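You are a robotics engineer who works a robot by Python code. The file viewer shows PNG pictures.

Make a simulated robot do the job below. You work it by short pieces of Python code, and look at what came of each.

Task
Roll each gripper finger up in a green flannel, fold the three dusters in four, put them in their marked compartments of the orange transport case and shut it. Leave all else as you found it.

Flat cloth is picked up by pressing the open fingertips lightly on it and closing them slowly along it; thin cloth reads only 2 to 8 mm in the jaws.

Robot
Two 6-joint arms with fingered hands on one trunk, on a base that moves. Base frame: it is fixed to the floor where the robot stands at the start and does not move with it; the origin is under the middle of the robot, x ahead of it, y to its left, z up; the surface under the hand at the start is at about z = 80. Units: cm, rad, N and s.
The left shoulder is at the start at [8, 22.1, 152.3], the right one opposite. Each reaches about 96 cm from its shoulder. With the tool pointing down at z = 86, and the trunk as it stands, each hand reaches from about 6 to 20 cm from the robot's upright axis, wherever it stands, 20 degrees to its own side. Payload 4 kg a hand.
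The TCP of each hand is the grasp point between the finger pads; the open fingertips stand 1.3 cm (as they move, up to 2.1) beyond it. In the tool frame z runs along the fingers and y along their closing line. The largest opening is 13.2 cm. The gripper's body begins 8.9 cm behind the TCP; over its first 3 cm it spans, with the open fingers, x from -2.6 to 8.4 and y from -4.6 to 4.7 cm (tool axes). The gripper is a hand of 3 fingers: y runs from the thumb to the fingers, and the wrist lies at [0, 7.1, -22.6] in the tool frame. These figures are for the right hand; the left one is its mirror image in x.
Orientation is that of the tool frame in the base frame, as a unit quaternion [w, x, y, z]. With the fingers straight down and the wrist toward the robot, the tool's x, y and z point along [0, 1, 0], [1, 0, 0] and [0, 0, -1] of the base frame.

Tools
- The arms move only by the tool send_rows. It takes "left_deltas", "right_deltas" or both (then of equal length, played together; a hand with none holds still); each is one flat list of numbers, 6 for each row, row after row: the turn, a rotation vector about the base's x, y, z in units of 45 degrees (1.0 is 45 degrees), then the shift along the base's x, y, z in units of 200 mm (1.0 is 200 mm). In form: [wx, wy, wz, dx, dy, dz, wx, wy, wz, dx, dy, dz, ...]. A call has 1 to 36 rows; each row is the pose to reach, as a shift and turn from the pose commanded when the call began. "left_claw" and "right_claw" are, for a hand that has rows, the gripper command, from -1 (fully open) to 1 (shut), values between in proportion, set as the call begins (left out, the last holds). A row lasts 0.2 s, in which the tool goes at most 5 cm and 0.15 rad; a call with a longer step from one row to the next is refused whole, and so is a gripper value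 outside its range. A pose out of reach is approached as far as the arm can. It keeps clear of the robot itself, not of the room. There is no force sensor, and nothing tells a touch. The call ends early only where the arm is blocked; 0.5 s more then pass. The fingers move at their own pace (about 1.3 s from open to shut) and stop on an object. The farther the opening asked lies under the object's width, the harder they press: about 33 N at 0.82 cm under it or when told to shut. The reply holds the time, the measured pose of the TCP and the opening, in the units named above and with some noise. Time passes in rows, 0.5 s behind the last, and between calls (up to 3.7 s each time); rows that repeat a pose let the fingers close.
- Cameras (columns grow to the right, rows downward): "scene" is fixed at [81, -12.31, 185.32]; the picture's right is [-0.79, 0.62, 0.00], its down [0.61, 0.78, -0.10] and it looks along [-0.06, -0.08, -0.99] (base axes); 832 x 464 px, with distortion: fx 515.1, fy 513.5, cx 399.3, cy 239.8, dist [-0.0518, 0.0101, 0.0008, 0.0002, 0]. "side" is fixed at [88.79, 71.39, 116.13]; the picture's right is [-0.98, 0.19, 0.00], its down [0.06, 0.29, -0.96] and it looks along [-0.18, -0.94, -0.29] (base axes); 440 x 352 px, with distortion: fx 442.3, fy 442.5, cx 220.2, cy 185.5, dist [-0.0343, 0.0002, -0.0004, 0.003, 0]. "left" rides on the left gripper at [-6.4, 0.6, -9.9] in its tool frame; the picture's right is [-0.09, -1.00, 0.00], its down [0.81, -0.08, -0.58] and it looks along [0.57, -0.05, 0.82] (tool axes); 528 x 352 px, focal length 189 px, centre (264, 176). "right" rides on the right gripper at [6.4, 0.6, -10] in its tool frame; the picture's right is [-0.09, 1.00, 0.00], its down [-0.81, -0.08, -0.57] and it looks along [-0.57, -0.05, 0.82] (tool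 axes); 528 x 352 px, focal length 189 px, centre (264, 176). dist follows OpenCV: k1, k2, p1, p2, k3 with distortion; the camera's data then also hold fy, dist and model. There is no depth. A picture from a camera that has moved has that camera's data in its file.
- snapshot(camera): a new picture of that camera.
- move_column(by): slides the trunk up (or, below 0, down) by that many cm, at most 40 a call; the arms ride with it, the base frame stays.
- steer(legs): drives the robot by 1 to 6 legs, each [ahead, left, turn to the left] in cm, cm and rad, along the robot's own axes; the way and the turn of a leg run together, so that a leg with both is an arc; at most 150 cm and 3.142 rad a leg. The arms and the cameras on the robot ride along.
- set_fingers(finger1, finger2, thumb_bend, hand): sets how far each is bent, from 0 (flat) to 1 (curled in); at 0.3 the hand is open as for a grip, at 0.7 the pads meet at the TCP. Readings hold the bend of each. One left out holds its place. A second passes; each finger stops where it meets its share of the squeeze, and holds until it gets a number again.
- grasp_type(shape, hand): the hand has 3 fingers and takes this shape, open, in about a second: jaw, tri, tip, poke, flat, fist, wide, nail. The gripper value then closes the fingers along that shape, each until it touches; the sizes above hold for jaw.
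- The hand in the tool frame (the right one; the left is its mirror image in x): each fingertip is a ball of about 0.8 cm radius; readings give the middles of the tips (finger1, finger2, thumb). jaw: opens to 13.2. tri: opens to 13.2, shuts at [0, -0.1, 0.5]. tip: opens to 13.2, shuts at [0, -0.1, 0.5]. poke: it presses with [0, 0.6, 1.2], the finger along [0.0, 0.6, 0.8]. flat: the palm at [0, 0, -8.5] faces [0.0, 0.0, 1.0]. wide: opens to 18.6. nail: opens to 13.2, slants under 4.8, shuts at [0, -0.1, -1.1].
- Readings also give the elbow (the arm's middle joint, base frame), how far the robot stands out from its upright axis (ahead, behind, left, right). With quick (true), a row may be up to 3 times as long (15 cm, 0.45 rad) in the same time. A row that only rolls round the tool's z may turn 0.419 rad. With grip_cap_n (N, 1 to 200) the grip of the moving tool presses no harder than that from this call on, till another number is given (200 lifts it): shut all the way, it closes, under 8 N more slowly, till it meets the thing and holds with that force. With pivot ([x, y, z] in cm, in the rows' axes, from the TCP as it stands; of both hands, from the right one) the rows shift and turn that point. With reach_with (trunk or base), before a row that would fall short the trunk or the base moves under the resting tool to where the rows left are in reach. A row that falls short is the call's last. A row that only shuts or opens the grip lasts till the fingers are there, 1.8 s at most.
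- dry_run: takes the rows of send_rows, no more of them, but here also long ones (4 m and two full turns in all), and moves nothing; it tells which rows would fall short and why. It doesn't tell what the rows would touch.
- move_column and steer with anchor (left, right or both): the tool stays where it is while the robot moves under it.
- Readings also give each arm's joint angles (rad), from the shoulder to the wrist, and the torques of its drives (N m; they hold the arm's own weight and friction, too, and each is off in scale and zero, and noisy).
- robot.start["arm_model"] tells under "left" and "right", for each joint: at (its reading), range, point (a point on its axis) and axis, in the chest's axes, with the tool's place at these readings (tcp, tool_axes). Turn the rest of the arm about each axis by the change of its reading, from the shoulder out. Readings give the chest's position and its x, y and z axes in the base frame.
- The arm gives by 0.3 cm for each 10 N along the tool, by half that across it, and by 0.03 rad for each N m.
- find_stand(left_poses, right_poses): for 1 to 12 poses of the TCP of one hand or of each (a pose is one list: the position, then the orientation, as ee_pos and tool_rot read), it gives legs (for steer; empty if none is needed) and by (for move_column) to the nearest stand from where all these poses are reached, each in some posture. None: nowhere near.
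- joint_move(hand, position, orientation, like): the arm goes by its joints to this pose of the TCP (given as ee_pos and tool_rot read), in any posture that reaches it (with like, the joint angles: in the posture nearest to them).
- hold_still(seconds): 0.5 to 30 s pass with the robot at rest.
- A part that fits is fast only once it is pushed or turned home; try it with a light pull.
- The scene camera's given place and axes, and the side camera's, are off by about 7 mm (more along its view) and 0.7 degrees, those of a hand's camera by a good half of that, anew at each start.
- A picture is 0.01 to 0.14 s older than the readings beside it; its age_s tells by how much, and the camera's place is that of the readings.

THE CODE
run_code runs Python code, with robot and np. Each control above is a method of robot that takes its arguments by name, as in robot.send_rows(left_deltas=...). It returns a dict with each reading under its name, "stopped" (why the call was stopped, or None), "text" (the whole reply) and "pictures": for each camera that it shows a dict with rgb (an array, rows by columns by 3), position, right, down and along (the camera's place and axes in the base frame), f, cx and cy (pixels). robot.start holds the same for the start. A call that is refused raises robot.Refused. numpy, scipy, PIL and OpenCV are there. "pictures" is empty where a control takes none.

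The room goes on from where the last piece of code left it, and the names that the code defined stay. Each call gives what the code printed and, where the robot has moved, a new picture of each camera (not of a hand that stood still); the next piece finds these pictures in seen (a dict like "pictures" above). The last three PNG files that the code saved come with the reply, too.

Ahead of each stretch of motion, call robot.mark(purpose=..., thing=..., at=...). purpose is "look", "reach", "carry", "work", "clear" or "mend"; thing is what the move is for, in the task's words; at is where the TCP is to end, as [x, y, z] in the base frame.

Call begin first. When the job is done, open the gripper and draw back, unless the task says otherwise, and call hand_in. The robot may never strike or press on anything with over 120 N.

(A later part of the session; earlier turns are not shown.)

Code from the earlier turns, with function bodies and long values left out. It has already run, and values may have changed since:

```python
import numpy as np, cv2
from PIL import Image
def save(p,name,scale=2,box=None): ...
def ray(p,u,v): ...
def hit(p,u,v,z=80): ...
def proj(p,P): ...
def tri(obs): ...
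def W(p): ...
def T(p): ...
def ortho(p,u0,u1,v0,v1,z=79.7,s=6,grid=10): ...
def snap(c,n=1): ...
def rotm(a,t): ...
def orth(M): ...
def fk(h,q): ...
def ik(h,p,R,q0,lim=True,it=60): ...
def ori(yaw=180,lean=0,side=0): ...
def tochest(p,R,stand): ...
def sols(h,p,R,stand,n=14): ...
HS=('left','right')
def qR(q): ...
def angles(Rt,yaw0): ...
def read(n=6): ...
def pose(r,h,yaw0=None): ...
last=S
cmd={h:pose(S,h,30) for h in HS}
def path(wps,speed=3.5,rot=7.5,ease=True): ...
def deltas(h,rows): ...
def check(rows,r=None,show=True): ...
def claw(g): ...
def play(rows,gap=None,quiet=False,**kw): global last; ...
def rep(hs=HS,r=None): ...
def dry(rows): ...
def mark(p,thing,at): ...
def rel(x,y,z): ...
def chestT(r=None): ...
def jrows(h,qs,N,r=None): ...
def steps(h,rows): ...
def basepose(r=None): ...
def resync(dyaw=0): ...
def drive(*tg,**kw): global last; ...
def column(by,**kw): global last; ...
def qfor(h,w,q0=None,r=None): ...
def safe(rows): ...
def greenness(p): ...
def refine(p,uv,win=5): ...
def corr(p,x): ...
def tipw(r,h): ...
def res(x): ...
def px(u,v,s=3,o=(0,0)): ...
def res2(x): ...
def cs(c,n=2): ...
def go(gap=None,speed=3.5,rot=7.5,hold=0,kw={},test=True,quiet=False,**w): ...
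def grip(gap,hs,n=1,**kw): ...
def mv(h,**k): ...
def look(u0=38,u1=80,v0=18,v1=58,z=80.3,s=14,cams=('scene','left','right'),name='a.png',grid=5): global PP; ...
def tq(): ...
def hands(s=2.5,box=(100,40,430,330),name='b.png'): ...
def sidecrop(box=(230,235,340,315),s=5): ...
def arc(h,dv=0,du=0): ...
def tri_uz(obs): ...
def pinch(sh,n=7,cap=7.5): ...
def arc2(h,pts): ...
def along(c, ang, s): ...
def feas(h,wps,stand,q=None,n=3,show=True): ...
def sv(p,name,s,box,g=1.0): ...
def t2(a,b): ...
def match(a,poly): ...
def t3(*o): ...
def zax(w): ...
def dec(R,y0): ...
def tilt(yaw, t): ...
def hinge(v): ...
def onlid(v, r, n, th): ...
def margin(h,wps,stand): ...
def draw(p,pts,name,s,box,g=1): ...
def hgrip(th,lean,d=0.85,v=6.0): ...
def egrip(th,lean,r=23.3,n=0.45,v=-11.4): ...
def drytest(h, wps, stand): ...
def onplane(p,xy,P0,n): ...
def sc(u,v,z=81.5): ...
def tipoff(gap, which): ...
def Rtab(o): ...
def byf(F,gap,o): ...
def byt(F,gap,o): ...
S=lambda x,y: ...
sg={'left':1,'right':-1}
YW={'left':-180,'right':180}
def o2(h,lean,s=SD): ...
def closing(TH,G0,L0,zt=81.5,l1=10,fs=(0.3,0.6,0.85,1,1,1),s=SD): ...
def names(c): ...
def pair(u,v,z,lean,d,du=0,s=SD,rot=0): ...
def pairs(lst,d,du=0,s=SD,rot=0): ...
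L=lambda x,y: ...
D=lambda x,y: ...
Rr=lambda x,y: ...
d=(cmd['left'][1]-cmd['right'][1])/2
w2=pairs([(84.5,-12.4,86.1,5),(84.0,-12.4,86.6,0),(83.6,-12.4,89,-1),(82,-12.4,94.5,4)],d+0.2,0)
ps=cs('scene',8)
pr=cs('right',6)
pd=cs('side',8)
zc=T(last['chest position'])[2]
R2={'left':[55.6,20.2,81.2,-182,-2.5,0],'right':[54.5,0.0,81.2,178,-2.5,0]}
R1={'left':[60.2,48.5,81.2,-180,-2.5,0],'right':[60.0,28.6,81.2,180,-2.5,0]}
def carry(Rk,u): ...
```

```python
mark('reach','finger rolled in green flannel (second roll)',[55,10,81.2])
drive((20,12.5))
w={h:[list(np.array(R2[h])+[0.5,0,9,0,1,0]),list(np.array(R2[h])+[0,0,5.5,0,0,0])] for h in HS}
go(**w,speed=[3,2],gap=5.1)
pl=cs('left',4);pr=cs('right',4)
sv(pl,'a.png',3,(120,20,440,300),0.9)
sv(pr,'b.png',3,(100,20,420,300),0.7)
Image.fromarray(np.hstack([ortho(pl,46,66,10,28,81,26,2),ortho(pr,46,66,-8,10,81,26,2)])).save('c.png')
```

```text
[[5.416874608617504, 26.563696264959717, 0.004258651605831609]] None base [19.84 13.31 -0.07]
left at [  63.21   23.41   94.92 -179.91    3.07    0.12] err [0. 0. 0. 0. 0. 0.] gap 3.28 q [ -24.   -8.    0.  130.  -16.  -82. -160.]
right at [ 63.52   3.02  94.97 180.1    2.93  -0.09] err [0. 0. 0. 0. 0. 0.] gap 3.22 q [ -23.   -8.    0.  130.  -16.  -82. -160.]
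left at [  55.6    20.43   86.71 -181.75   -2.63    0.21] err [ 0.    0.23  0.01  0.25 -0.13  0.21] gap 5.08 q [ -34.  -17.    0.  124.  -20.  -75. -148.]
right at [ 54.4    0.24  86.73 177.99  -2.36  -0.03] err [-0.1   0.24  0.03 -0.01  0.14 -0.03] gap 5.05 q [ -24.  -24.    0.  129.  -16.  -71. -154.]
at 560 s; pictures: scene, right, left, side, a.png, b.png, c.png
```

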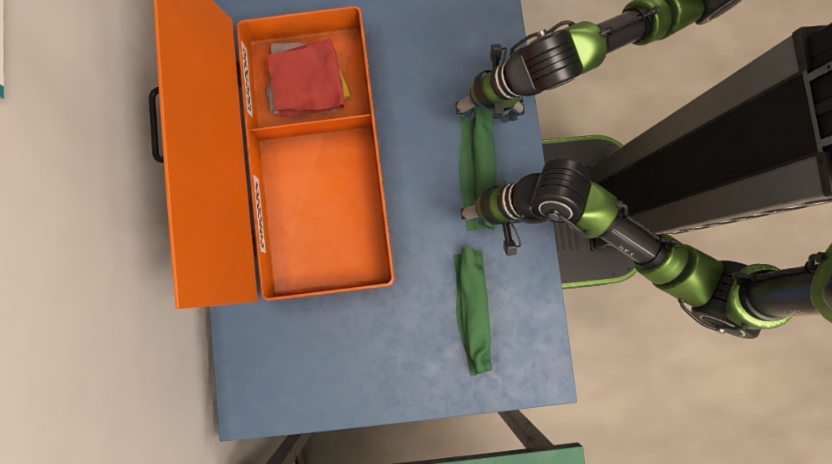

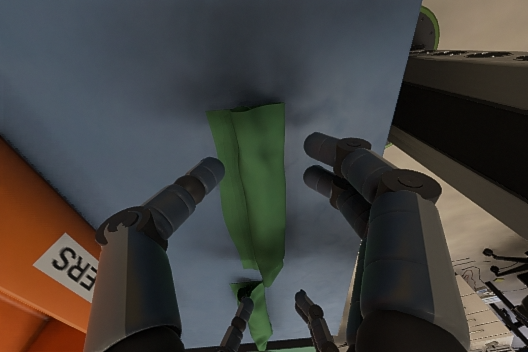

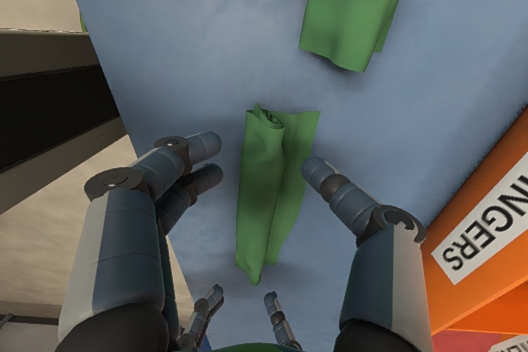

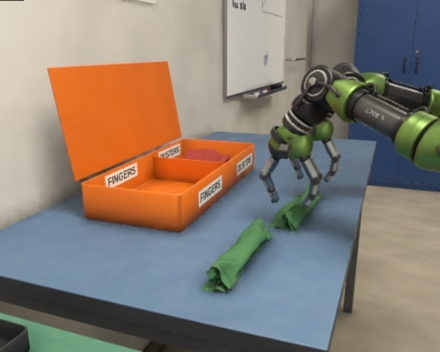

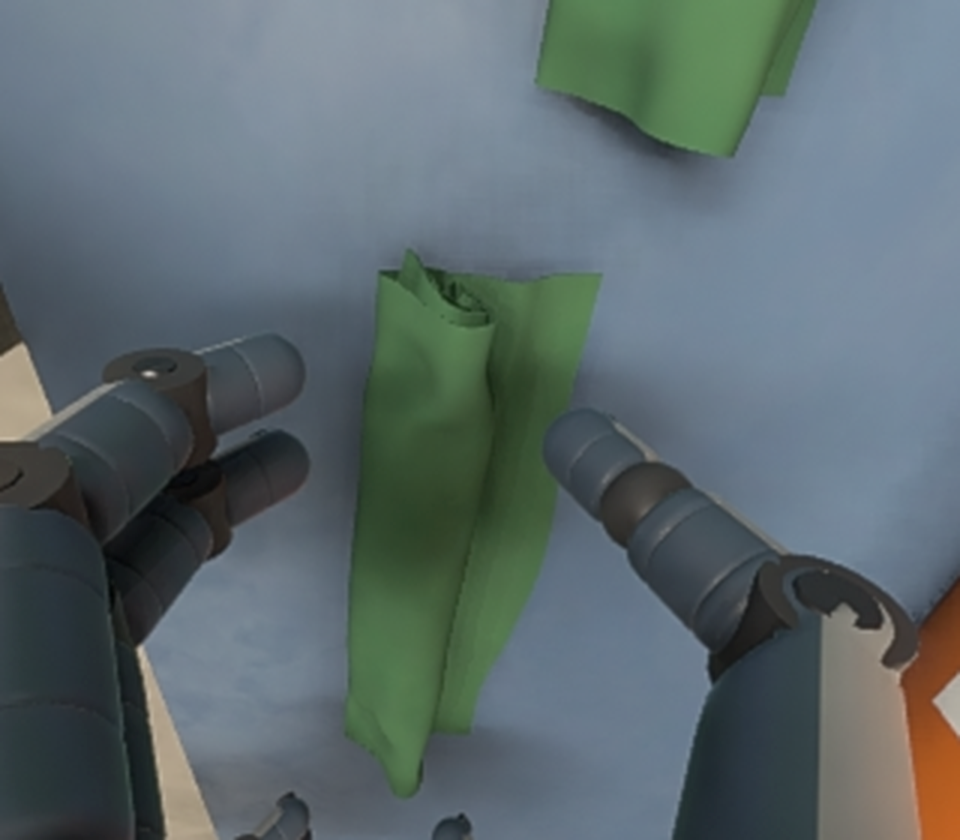

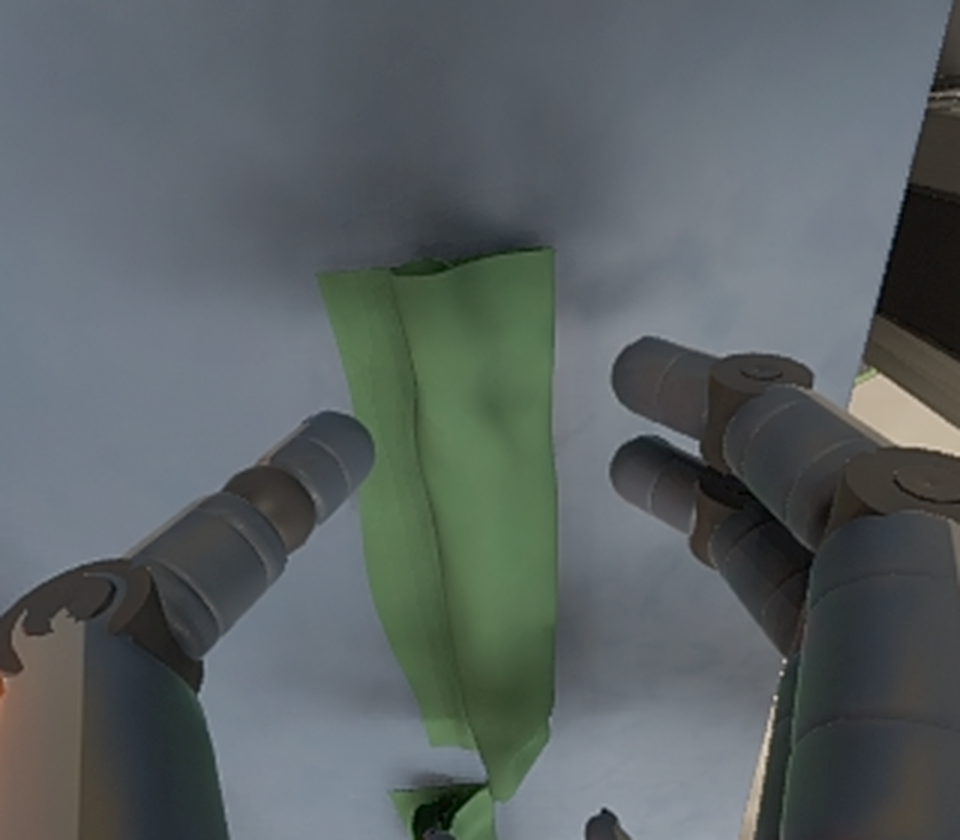

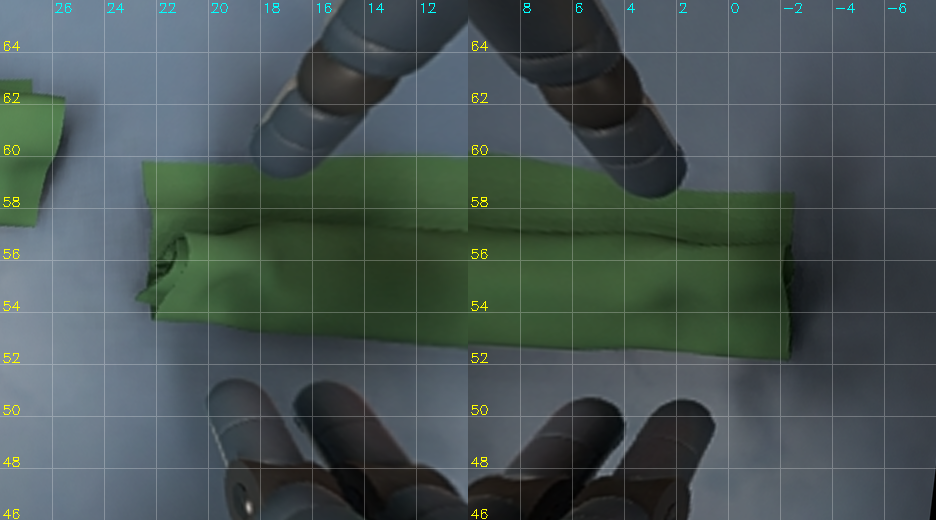

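```python
R2={'left':[55.5,20.15,81.2,-182,-2.5,0],'right':[54.6,-0.35,81.2,178,-2.5,0]}
go(**{h:[list(np.array(R2[h])+[0,0,1.5,0,0,0]),R2[h]] for h in HS},speed=[1.8,0.8])
grip(0,HS,n=7,grip_cap_n=7.5);tq()
mark('carry','finger rolled in green flannel to the FINGERS compartment',[92.5,15,82])
go(**{h:[mv(h,dz=1.2),mv(h,dz=5,dv=-0.2*sg[h],dlean=2)] for h in HS},speed=[0.6,1.2],kw={'grip_cap_n':18},hold=1);tq()
pl=cs('left',2);pr=cs('right',2)
sv(pl,'a.png',3,(120,20,440,300),0.9)
sv(pr,'b.png',3,(100,20,420,300),0.7)
pd=cs('side',3);sv(pd,'sd.png',8,(240,130,360,250),0.8)
```

```text
left at [  55.69   20.34   81.54 -181.74   -1.82    0.41] err [0.19 0.19 0.34 0.26 0.68 0.41] gap 5.0 q [ -35.  -18.    0.  116.  -21.  -66. -144.]
right at [ 54.6   -0.18  81.48 178.09  -1.73  -0.2 ] err [-0.    0.17  0.28  0.09  0.77 -0.2 ] gap 5.07 q [ -23.  -25.    0.  121.  -17.  -61. -152.]
left at [  55.62   20.16   81.55 -181.9    -2.07    0.4 ] err [0.12 0.01 0.35 0.1  0.43 0.4 ] gap 0.12 q [ -35.  -18.    0.  116.  -21.  -66. -144.]
right at [ 54.64  -0.12  81.43 178.25  -2.05  -0.11] err [ 0.04  0.23  0.23  0.25  0.45 -0.11] gap 0.1 q [ -23.  -25.    0.  121.  -17.  -62. -152.]
tq [ 1.1  -1.2  -0.01  7.31  0.02 -0.38  0.2 ] [-0.96 -1.58 -0.5   1.58 -0.49 -0.55 -0.12]
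tips [-1.22  0.36  0.55  1.18  0.52  0.58  0.1  -1.32  0.43] [ 1.18  0.22  0.51 -1.18  0.41  0.53 -0.02 -1.5   0.39]
left at [  55.44   20.24   86.22 -182.01   -0.51   -0.03] err [-0.06  0.29  0.02 -0.01 -0.01 -0.03] gap 0.03 q [ -36.  -18.    0.  124.  -22.  -73. -146.]
right at [ 54.52   0.04  86.26 178.1   -0.64   0.43] err [-0.08  0.19  0.06  0.1  -0.14  0.43] gap 0.0 q [ -24.  -25.    0.  129.  -18.  -68. -153.]
tq [ 0.85  0.57  0.37 13.21 -0.08  0.57  0.19] [-1.44  1.71 -0.31  5.46 -0.44  0.28  0.07]
tips [-1.22  0.36  0.55  1.22  0.17  0.49 -0.04 -1.14  0.45] [ 1.18  0.22  0.51 -1.19  0.29  0.5  -0.01 -1.42  0.32]
at 566 s; pictures: scene, right, left, side, a.png, b.png, sd.png
```

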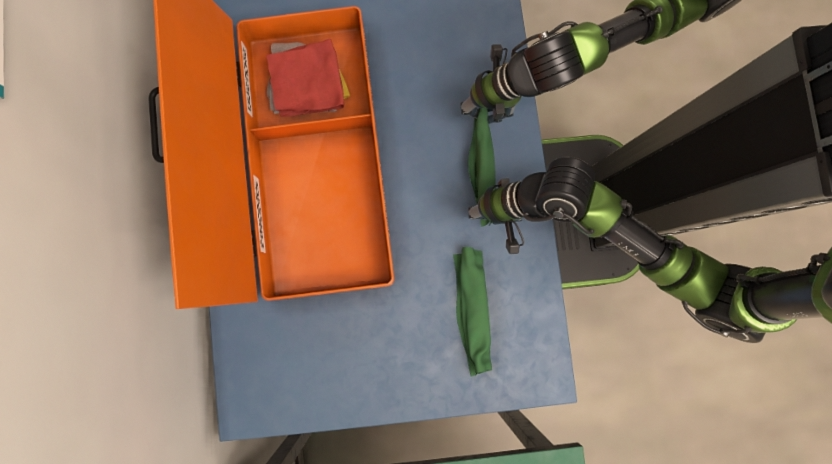

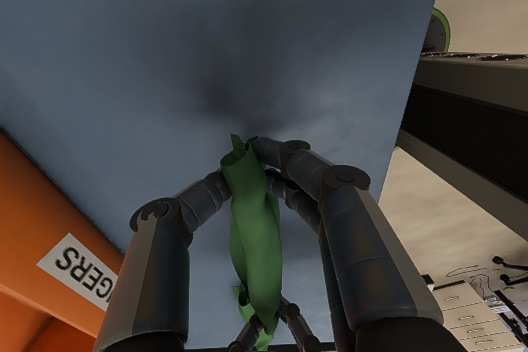

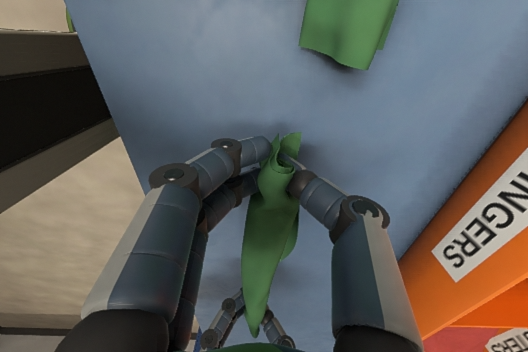

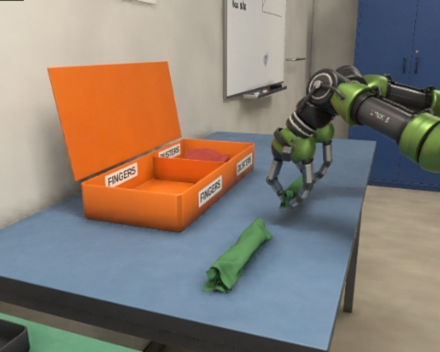

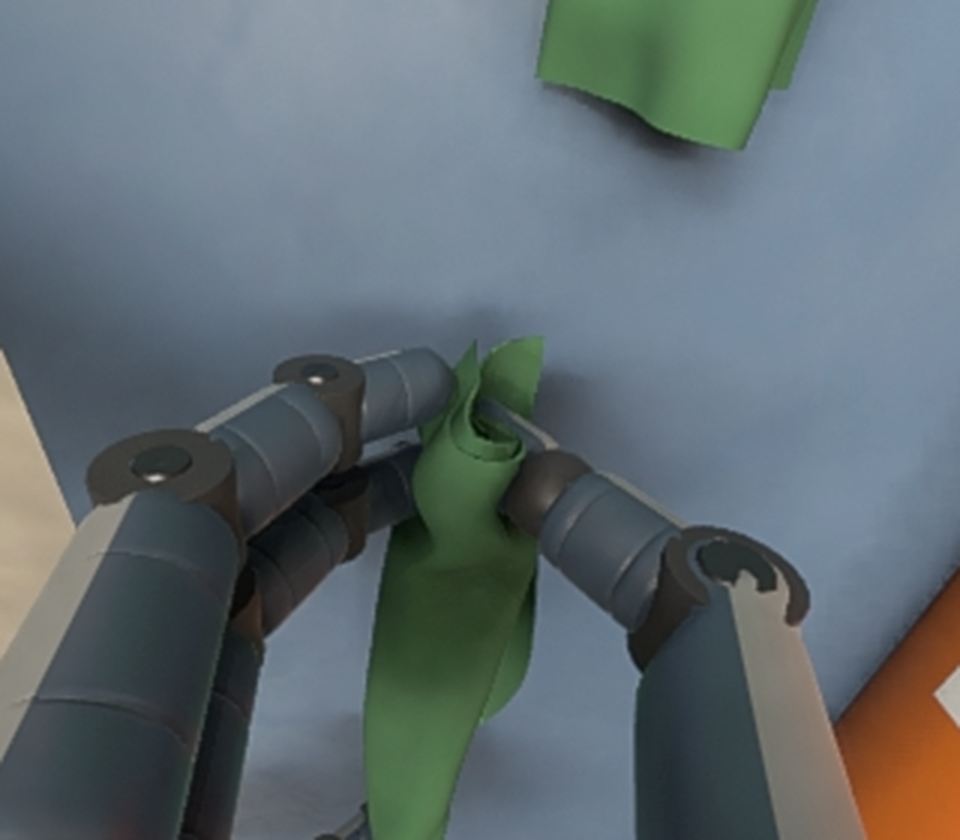

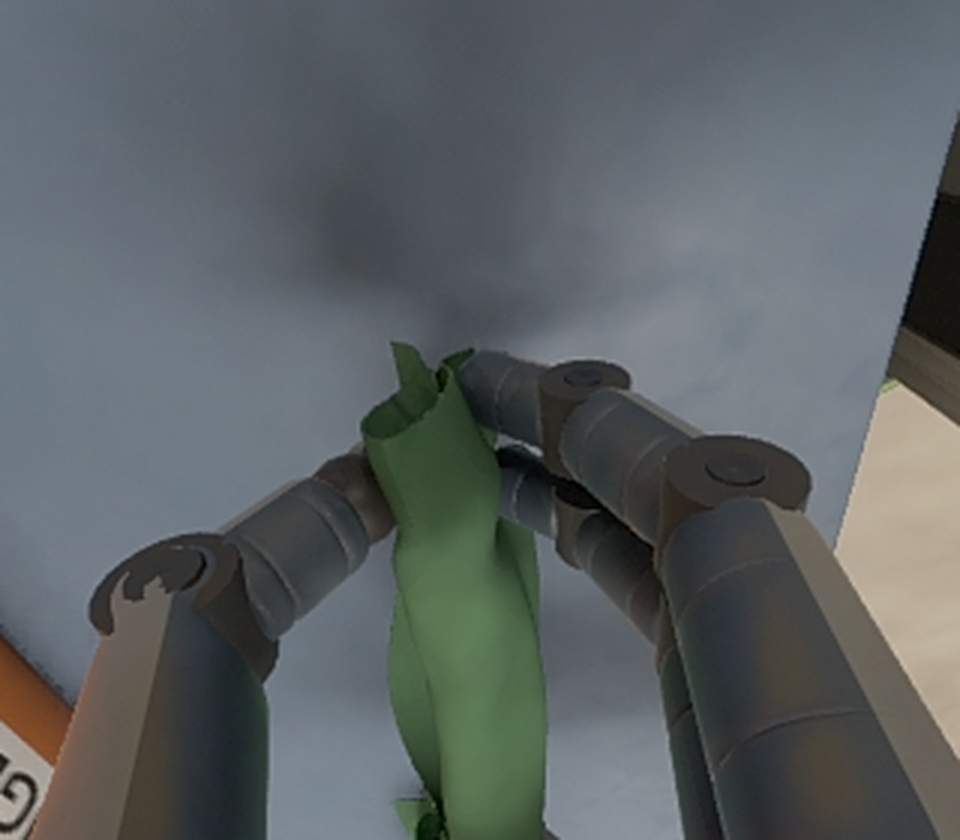

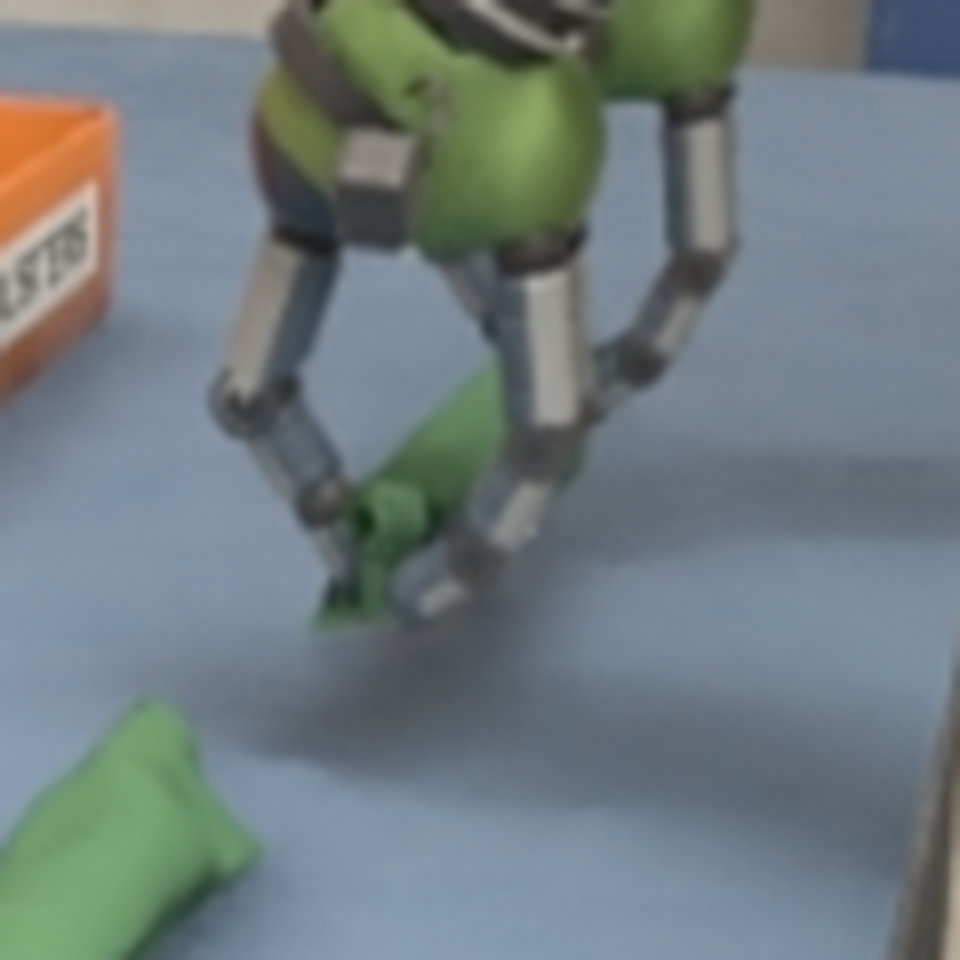

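```python
d=(cmd['left'][1]-cmd['right'][1])/2;du=(cmd['left'][0]-cmd['right'][0])/2;print(d,du)
def seq(lst):
    P=[pair(u,v,z,l,dd,du_,0,rot) for (u,v,z,l,dd,du_,rot) in lst];return {h:[p[h] for p in P] for h in HS}
w=seq([(58,11,92.5,1,d,0.35,-1.5),(68,13.5,95,3,d,0.1,-0.3),(84,14.9,94,4,d,-0.2,1.2),(91,14.9,88,4,d,-0.2,1.2),(92,14.9,83.5,3,d,-0.2,1.2),(92.7,14.9,82.0,1,d,-0.2,1.2)])
check(path(w,[2,2.6,2.8,2.4,1.6,0.8]))
go(**w,speed=[2,2.6,2.8,2.4,1.6,0.8],hold=1);tq()
pl=cs('left',2);pr=cs('right',2)
sv(pl,'a.png',2.4,(60,0,500,352),0.9)
sv(pr,'b.png',2.4,(60,0,500,352),0.7)
```

```text
10.049999999999999 0.4499999999999993
left 24 rows; err 0.01 at 0 qmin [ -36.  -17.    0.   47.  -22.  -82. -166.] qmax [ -11.   36.    0.  130.  -10.  -44. -146.] maxstep 7.0 elbow zmin 102.4 wrist umax 85.0
right 24 rows; err 0.02 at 0 qmin [ -23.  -24.    0.   44.  -17.  -81. -166.] qmax [ -13.   38.    0.  134.  -10.  -42. -154.] maxstep 7.0 elbow zmin 102.5 wrist umax 85.4
wrist dist min 20.1
left at [  92.51   25.25   82.03 -179.03    1.09   -0.32] err [ 0.01  0.3   0.03 -0.23  0.09 -0.32] gap 0.02 q [ -11.   34.    0.   51.  -11.  -45. -164.]
right at [ 93.03   5.02  82.07 181.28   1.17   0.24] err [0.13 0.17 0.07 0.08 0.17 0.24] gap 0.0 q [ -13.   36.    0.   48.  -12.  -44. -163.]
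tq [ 0.67 13.95 -0.24 11.82 -0.03  0.94  0.34] [-0.22 20.26 -0.51  3.77 -0.36  0.41  0.07]
tips [-1.15  0.26  0.46  1.22  0.17  0.49 -0.02 -1.21  0.34] [ 1.26  0.06  0.52 -1.19  0.29  0.5  -0.01 -1.42  0.32]
at 572 s; pictures: scene, right, left, side, a.png, b.png
```

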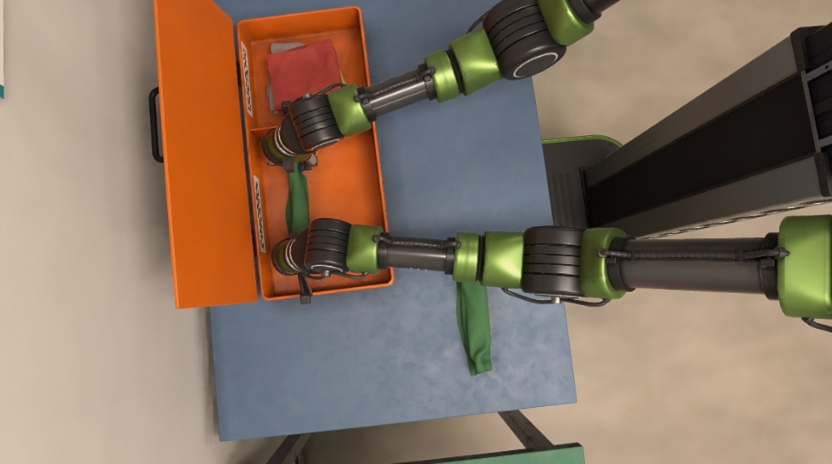

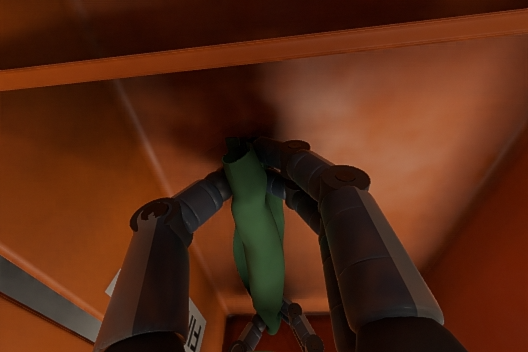

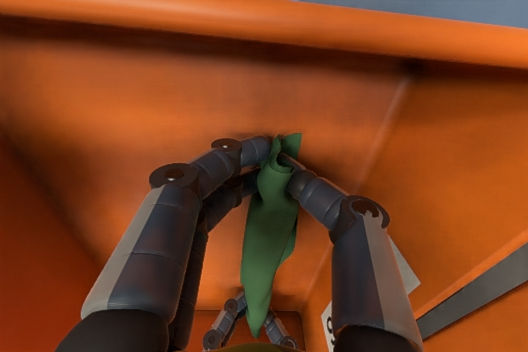

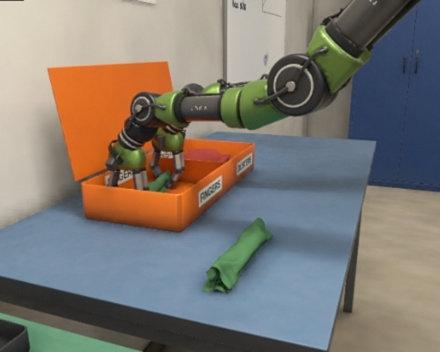

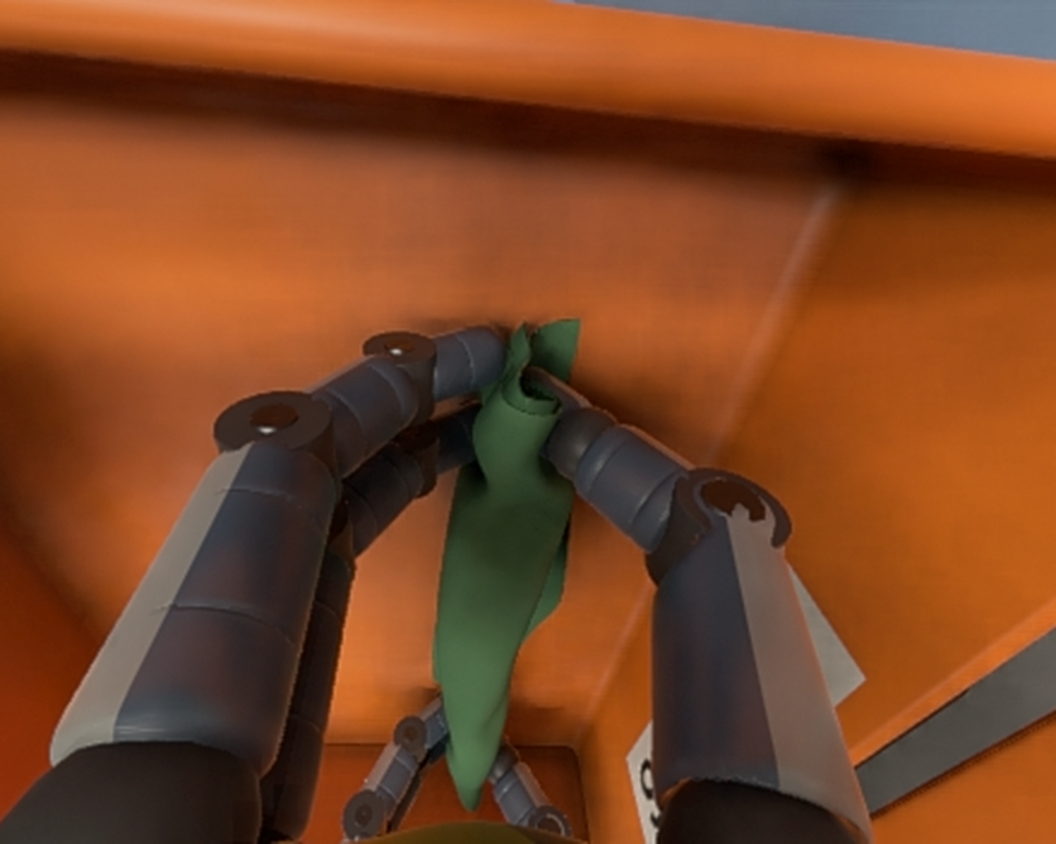

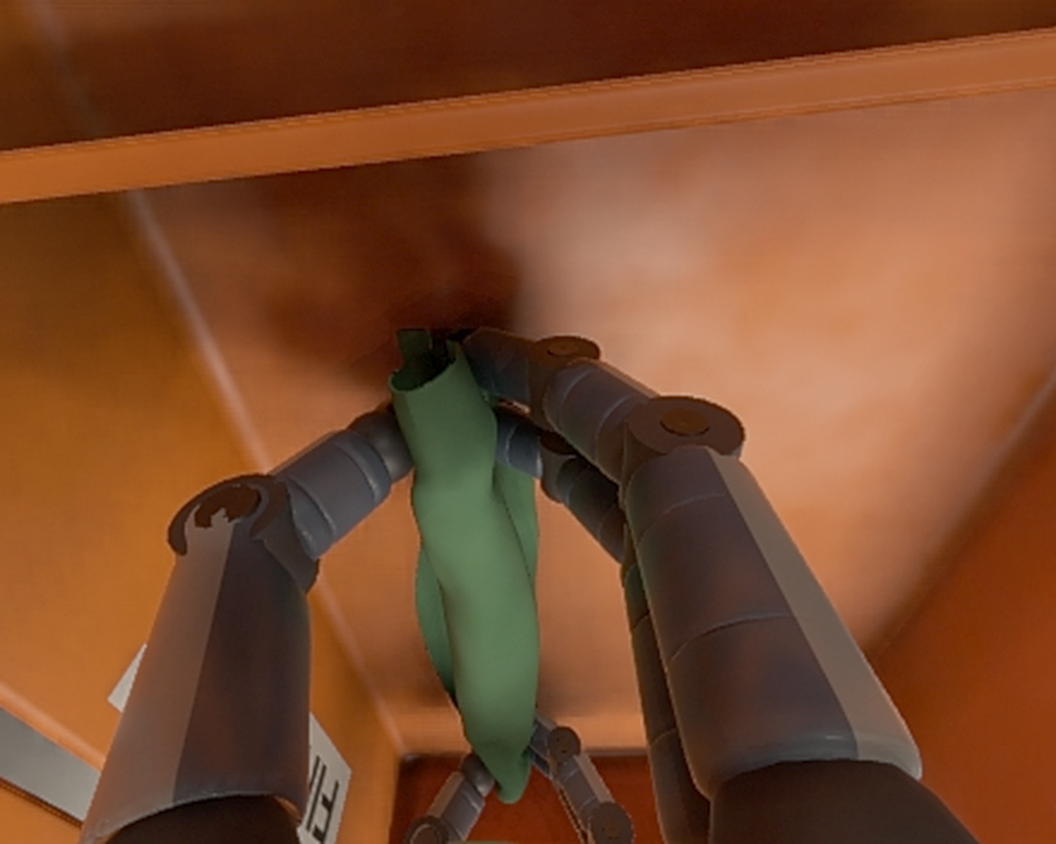

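```python
mark('clear','finger rolled in green flannel',[69,15,95])
w=seq([(92.7,14.9,82.35,1,d,-0.2,1.2),(92.7,14.9,82.7,1,d,-0.2,1.2),(92.6,14.9,86.5,2,d,-0.2,1.2),(89,14.6,93.5,4,d,-0.2,1),(79,14,95.5,3,d,0,0.5),(69.5,13.5,93,0,10,0,0)])
go(**w,speed=[0.3,0.2,1.6,3,3.8,3.5],gap=4.8)
ps=cs('scene',4);sv(ps,'sc.png',5,(235,110,410,310),1.0)
mark('reach','finger rolled in green flannel (first roll)',[60,38.5,81.2])
drive((12,21),(11,38.3))
ps=cs('scene',6);pd=cs('side',4)
Image.fromarray(ortho(ps,75,103,-3,34,82,24,2)).save('a.png')
hands(s=1.6,box=(0,0,528,352))
```

```text
left at [  69.59   23.82   93.13 -180.06   -0.      0.  ] err [ 0.09  0.32  0.13 -0.06 -0.    0.  ] gap 4.75 q [ -19.    1.    0.  117.  -12.  -80. -163.]
right at [ 69.34   3.52  93.05 180.2    0.2    0.11] err [-0.16  0.02  0.05  0.2   0.2   0.11] gap 4.84 q [ -19.    1.    0.  118.  -13.  -80. -163.]
[[-7.843214167681264, 7.64926688625689, 0.0012586516058316066], [-1.0, 17.299999999999997, 0.0]] None base [10.89 38.27  0.39]
left at [  60.47   48.9    92.92 -179.8     0.1     0.06] err [0. 0. 0. 0. 0. 0.] gap 4.75 q [ -19.    1.    0.  117.  -12.  -80. -163.]
right at [ 60.24  28.6   93.   180.45   0.19   0.37] err [0. 0. 0. 0. 0. 0.] gap 4.84 q [ -19.    1.    0.  118.  -13.  -80. -163.]
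at 579 s; pictures: scene, right, left, side, sc.png, a.png, b.png
```

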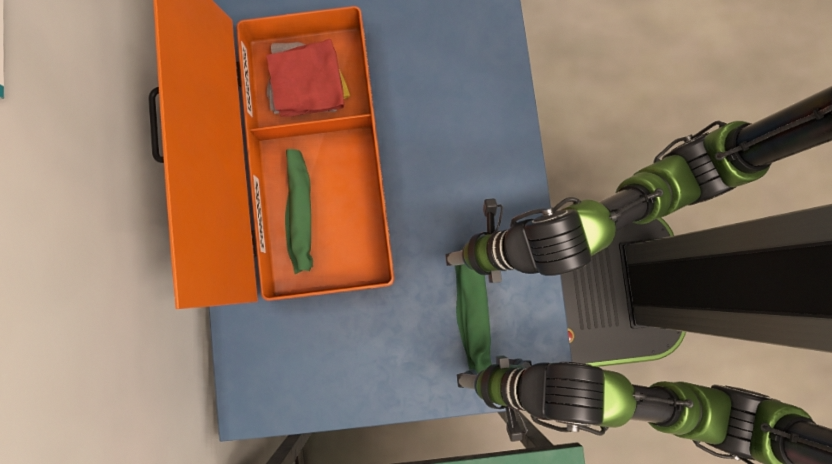

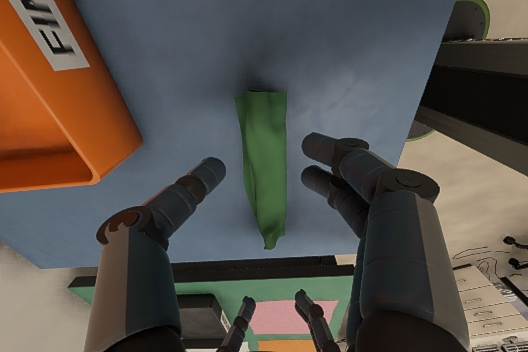

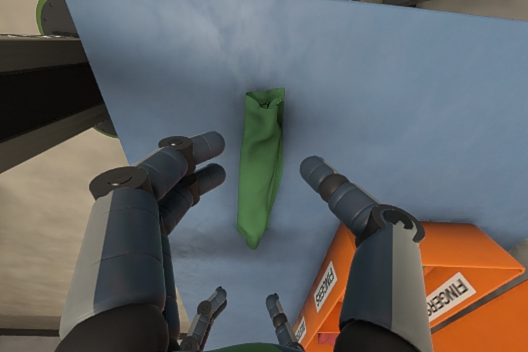

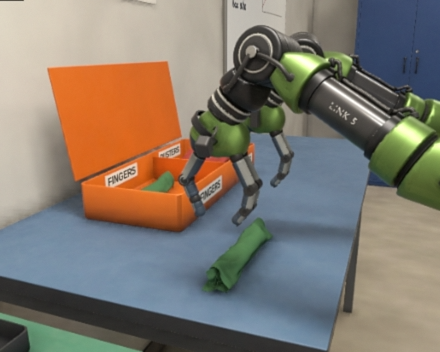

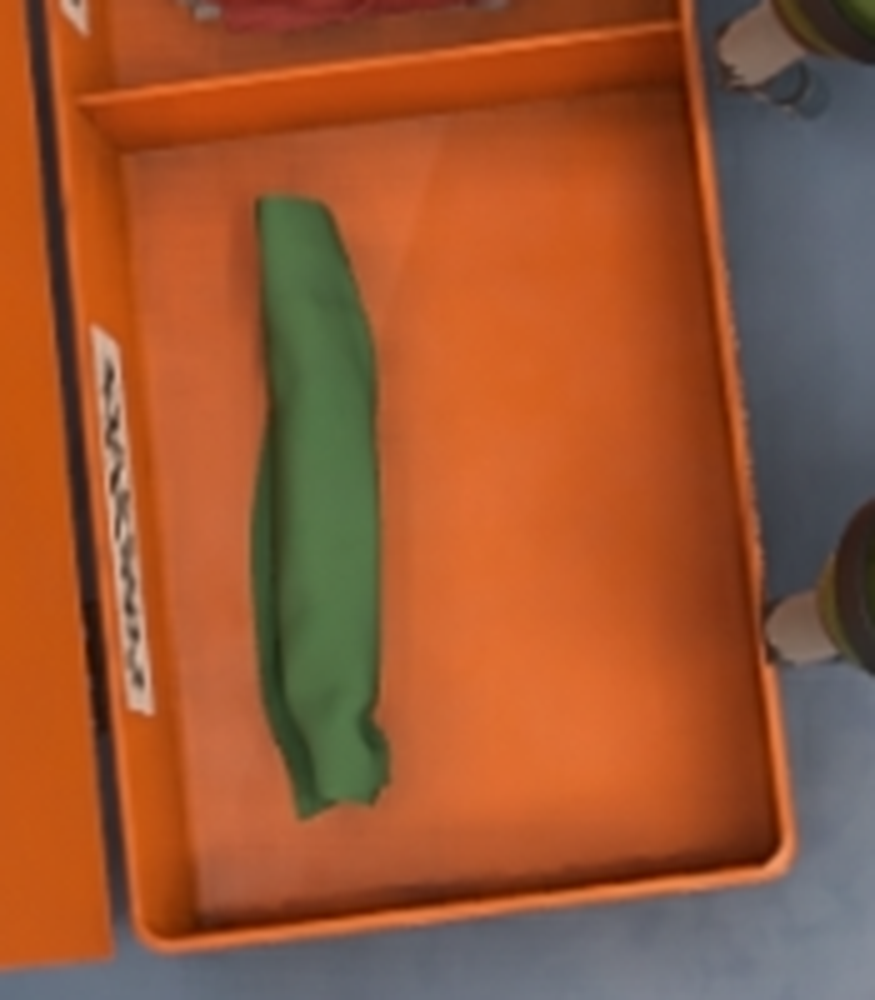

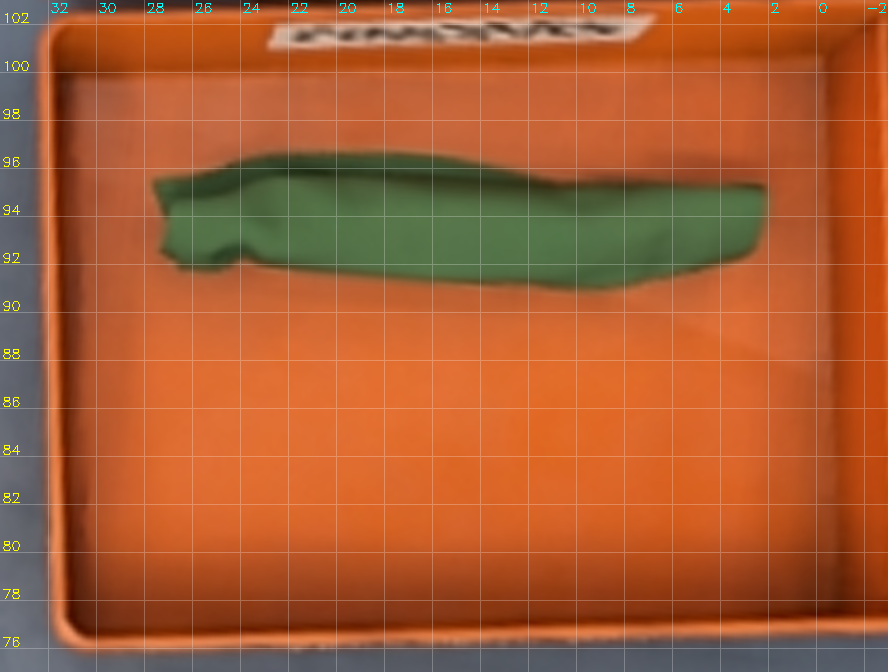

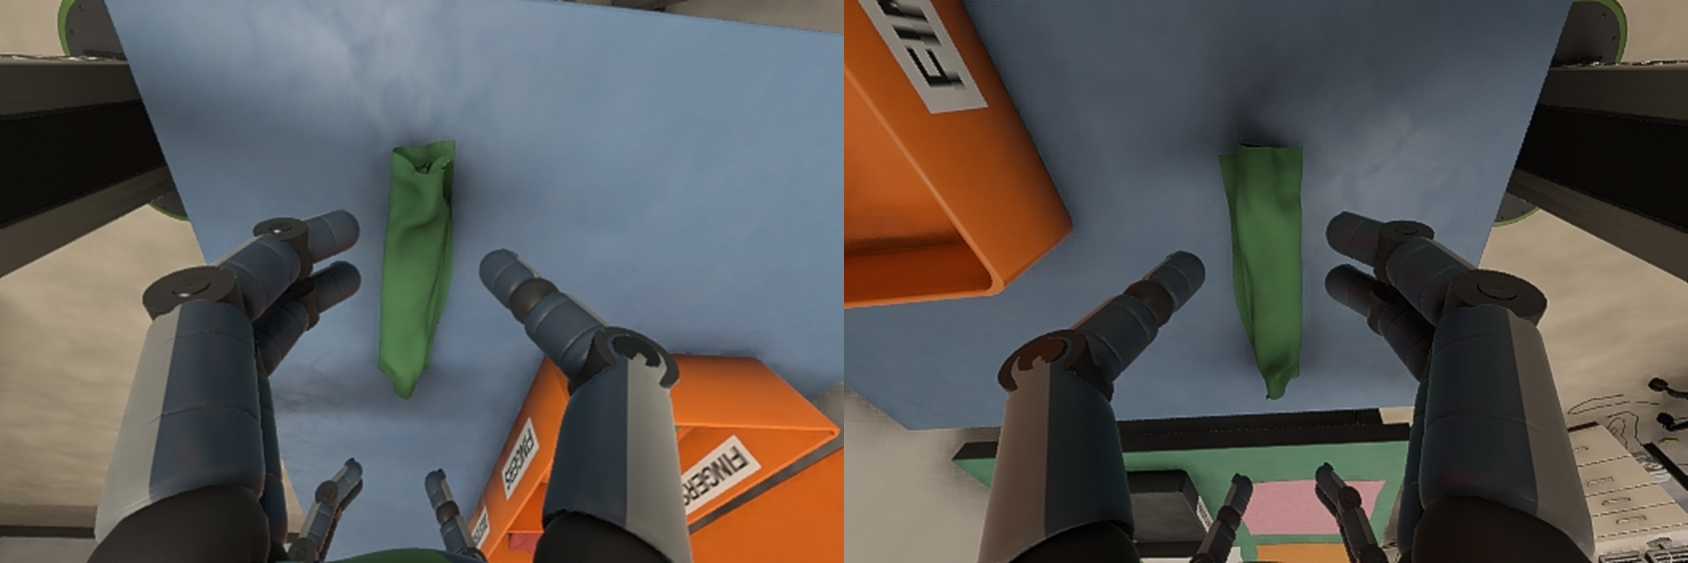

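```python
pl=cs('left',4);pr=cs('right',4)
Image.fromarray(np.hstack([ortho(pl,53,68,38,56,81,32,2),ortho(pr,53,68,21,39,81,32,2)])).save('c.png')
sv(pl,'a.png',7,(215,70,315,260),0.8)
sv(pr,'b.png',7,(215,70,315,260),0.6)
```

```text
at 579 s; pictures: c.png, a.png, b.png
```

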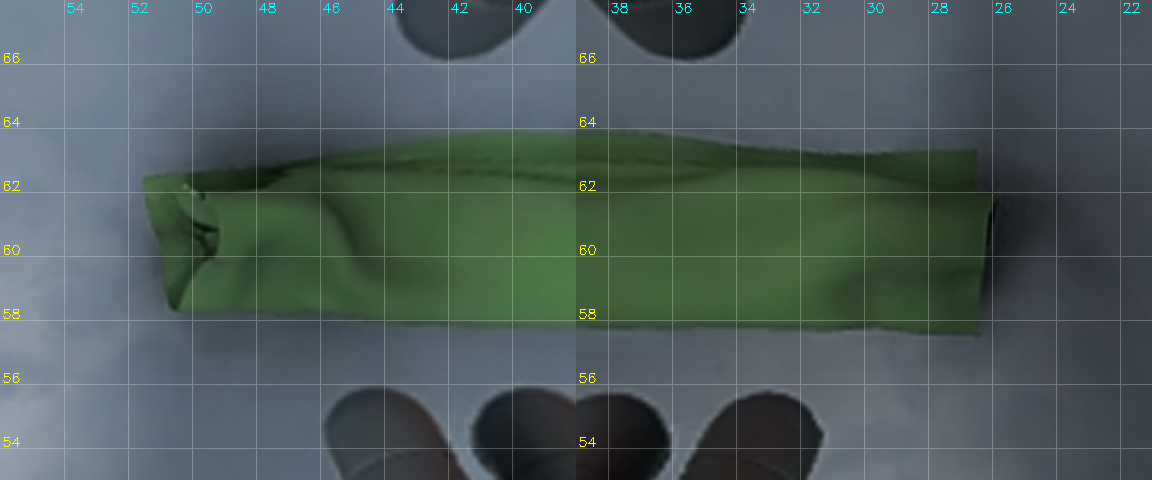

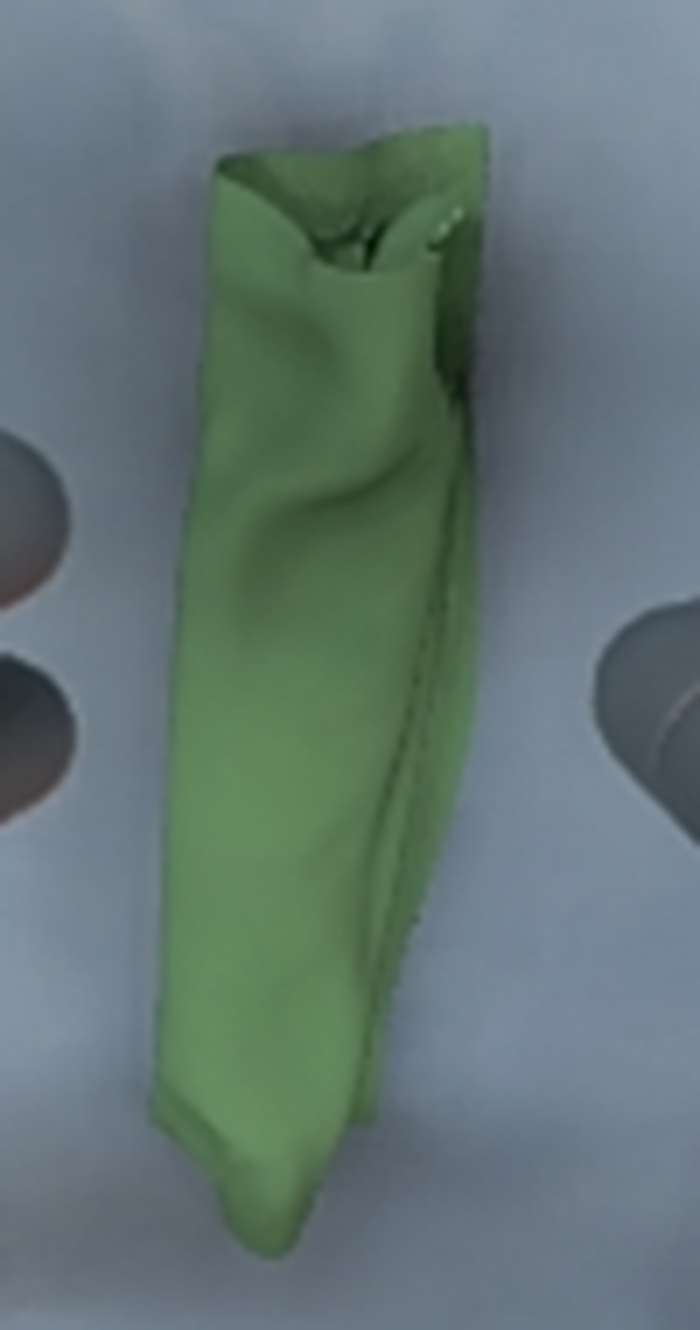

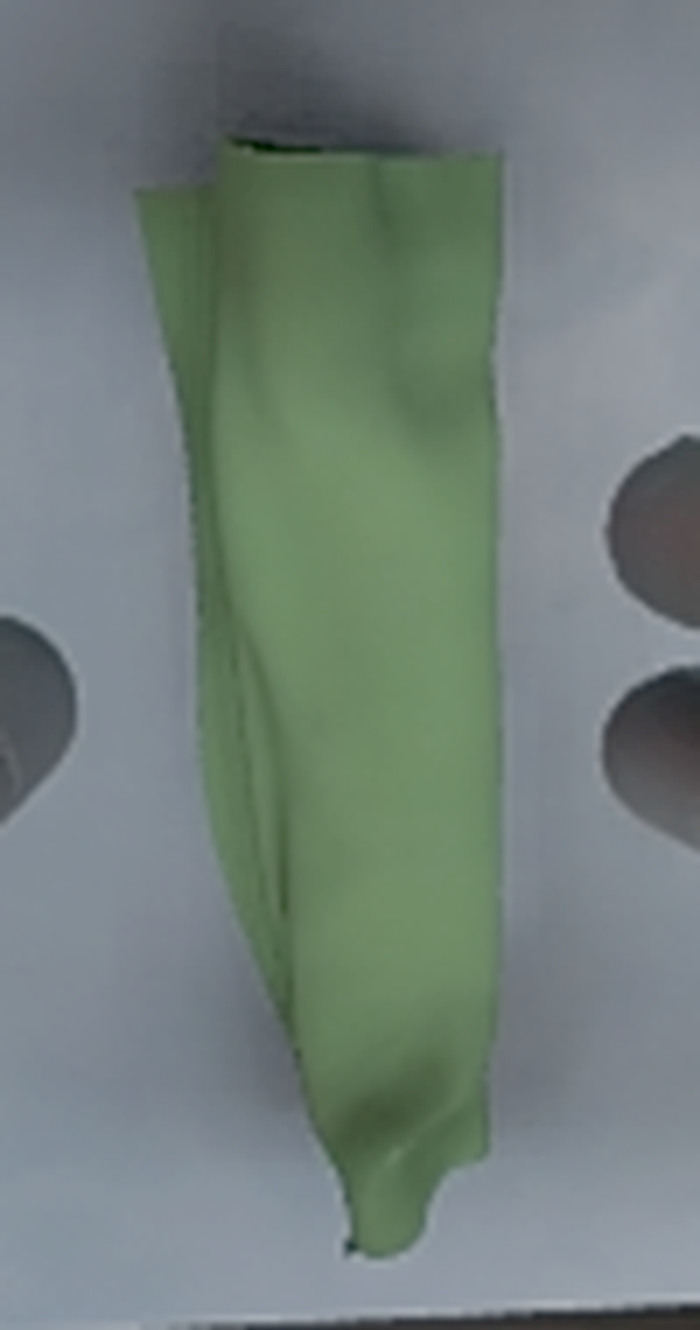

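```python
R1={'left':[60.3,48.6,81.2,-180,-2.5,0],'right':[59.95,28.35,81.2,180,-2.5,0]}
go(**{h:[list(np.array(R1[h])+[0,0,5,0,0,0]),list(np.array(R1[h])+[0,0,1.5,0,0,0]),R1[h]] for h in HS},speed=[2.8,1.8,0.8],gap=5.2)
pl=cs('left',2);pr=cs('right',2)
sv(pl,'a.png',3,(120,20,440,300),0.9)
sv(pr,'b.png',3,(100,20,420,300),0.7)
```

```text
left at [  60.22   48.43   81.47 -180.07   -2.29   -0.35] err [-0.08 -0.17  0.27 -0.07  0.21 -0.35] gap 5.09 q [ -19.   -1.    0.  100.  -13.  -64. -159.]
right at [ 59.98  28.24  81.47 179.78  -2.15  -0.14] err [ 0.03 -0.11  0.27 -0.22  0.35 -0.14] gap 5.19 q [ -19.   -2.    0.  102.  -13.  -64. -159.]
at 581 s; pictures: scene, right, left, side, a.png, b.png
```

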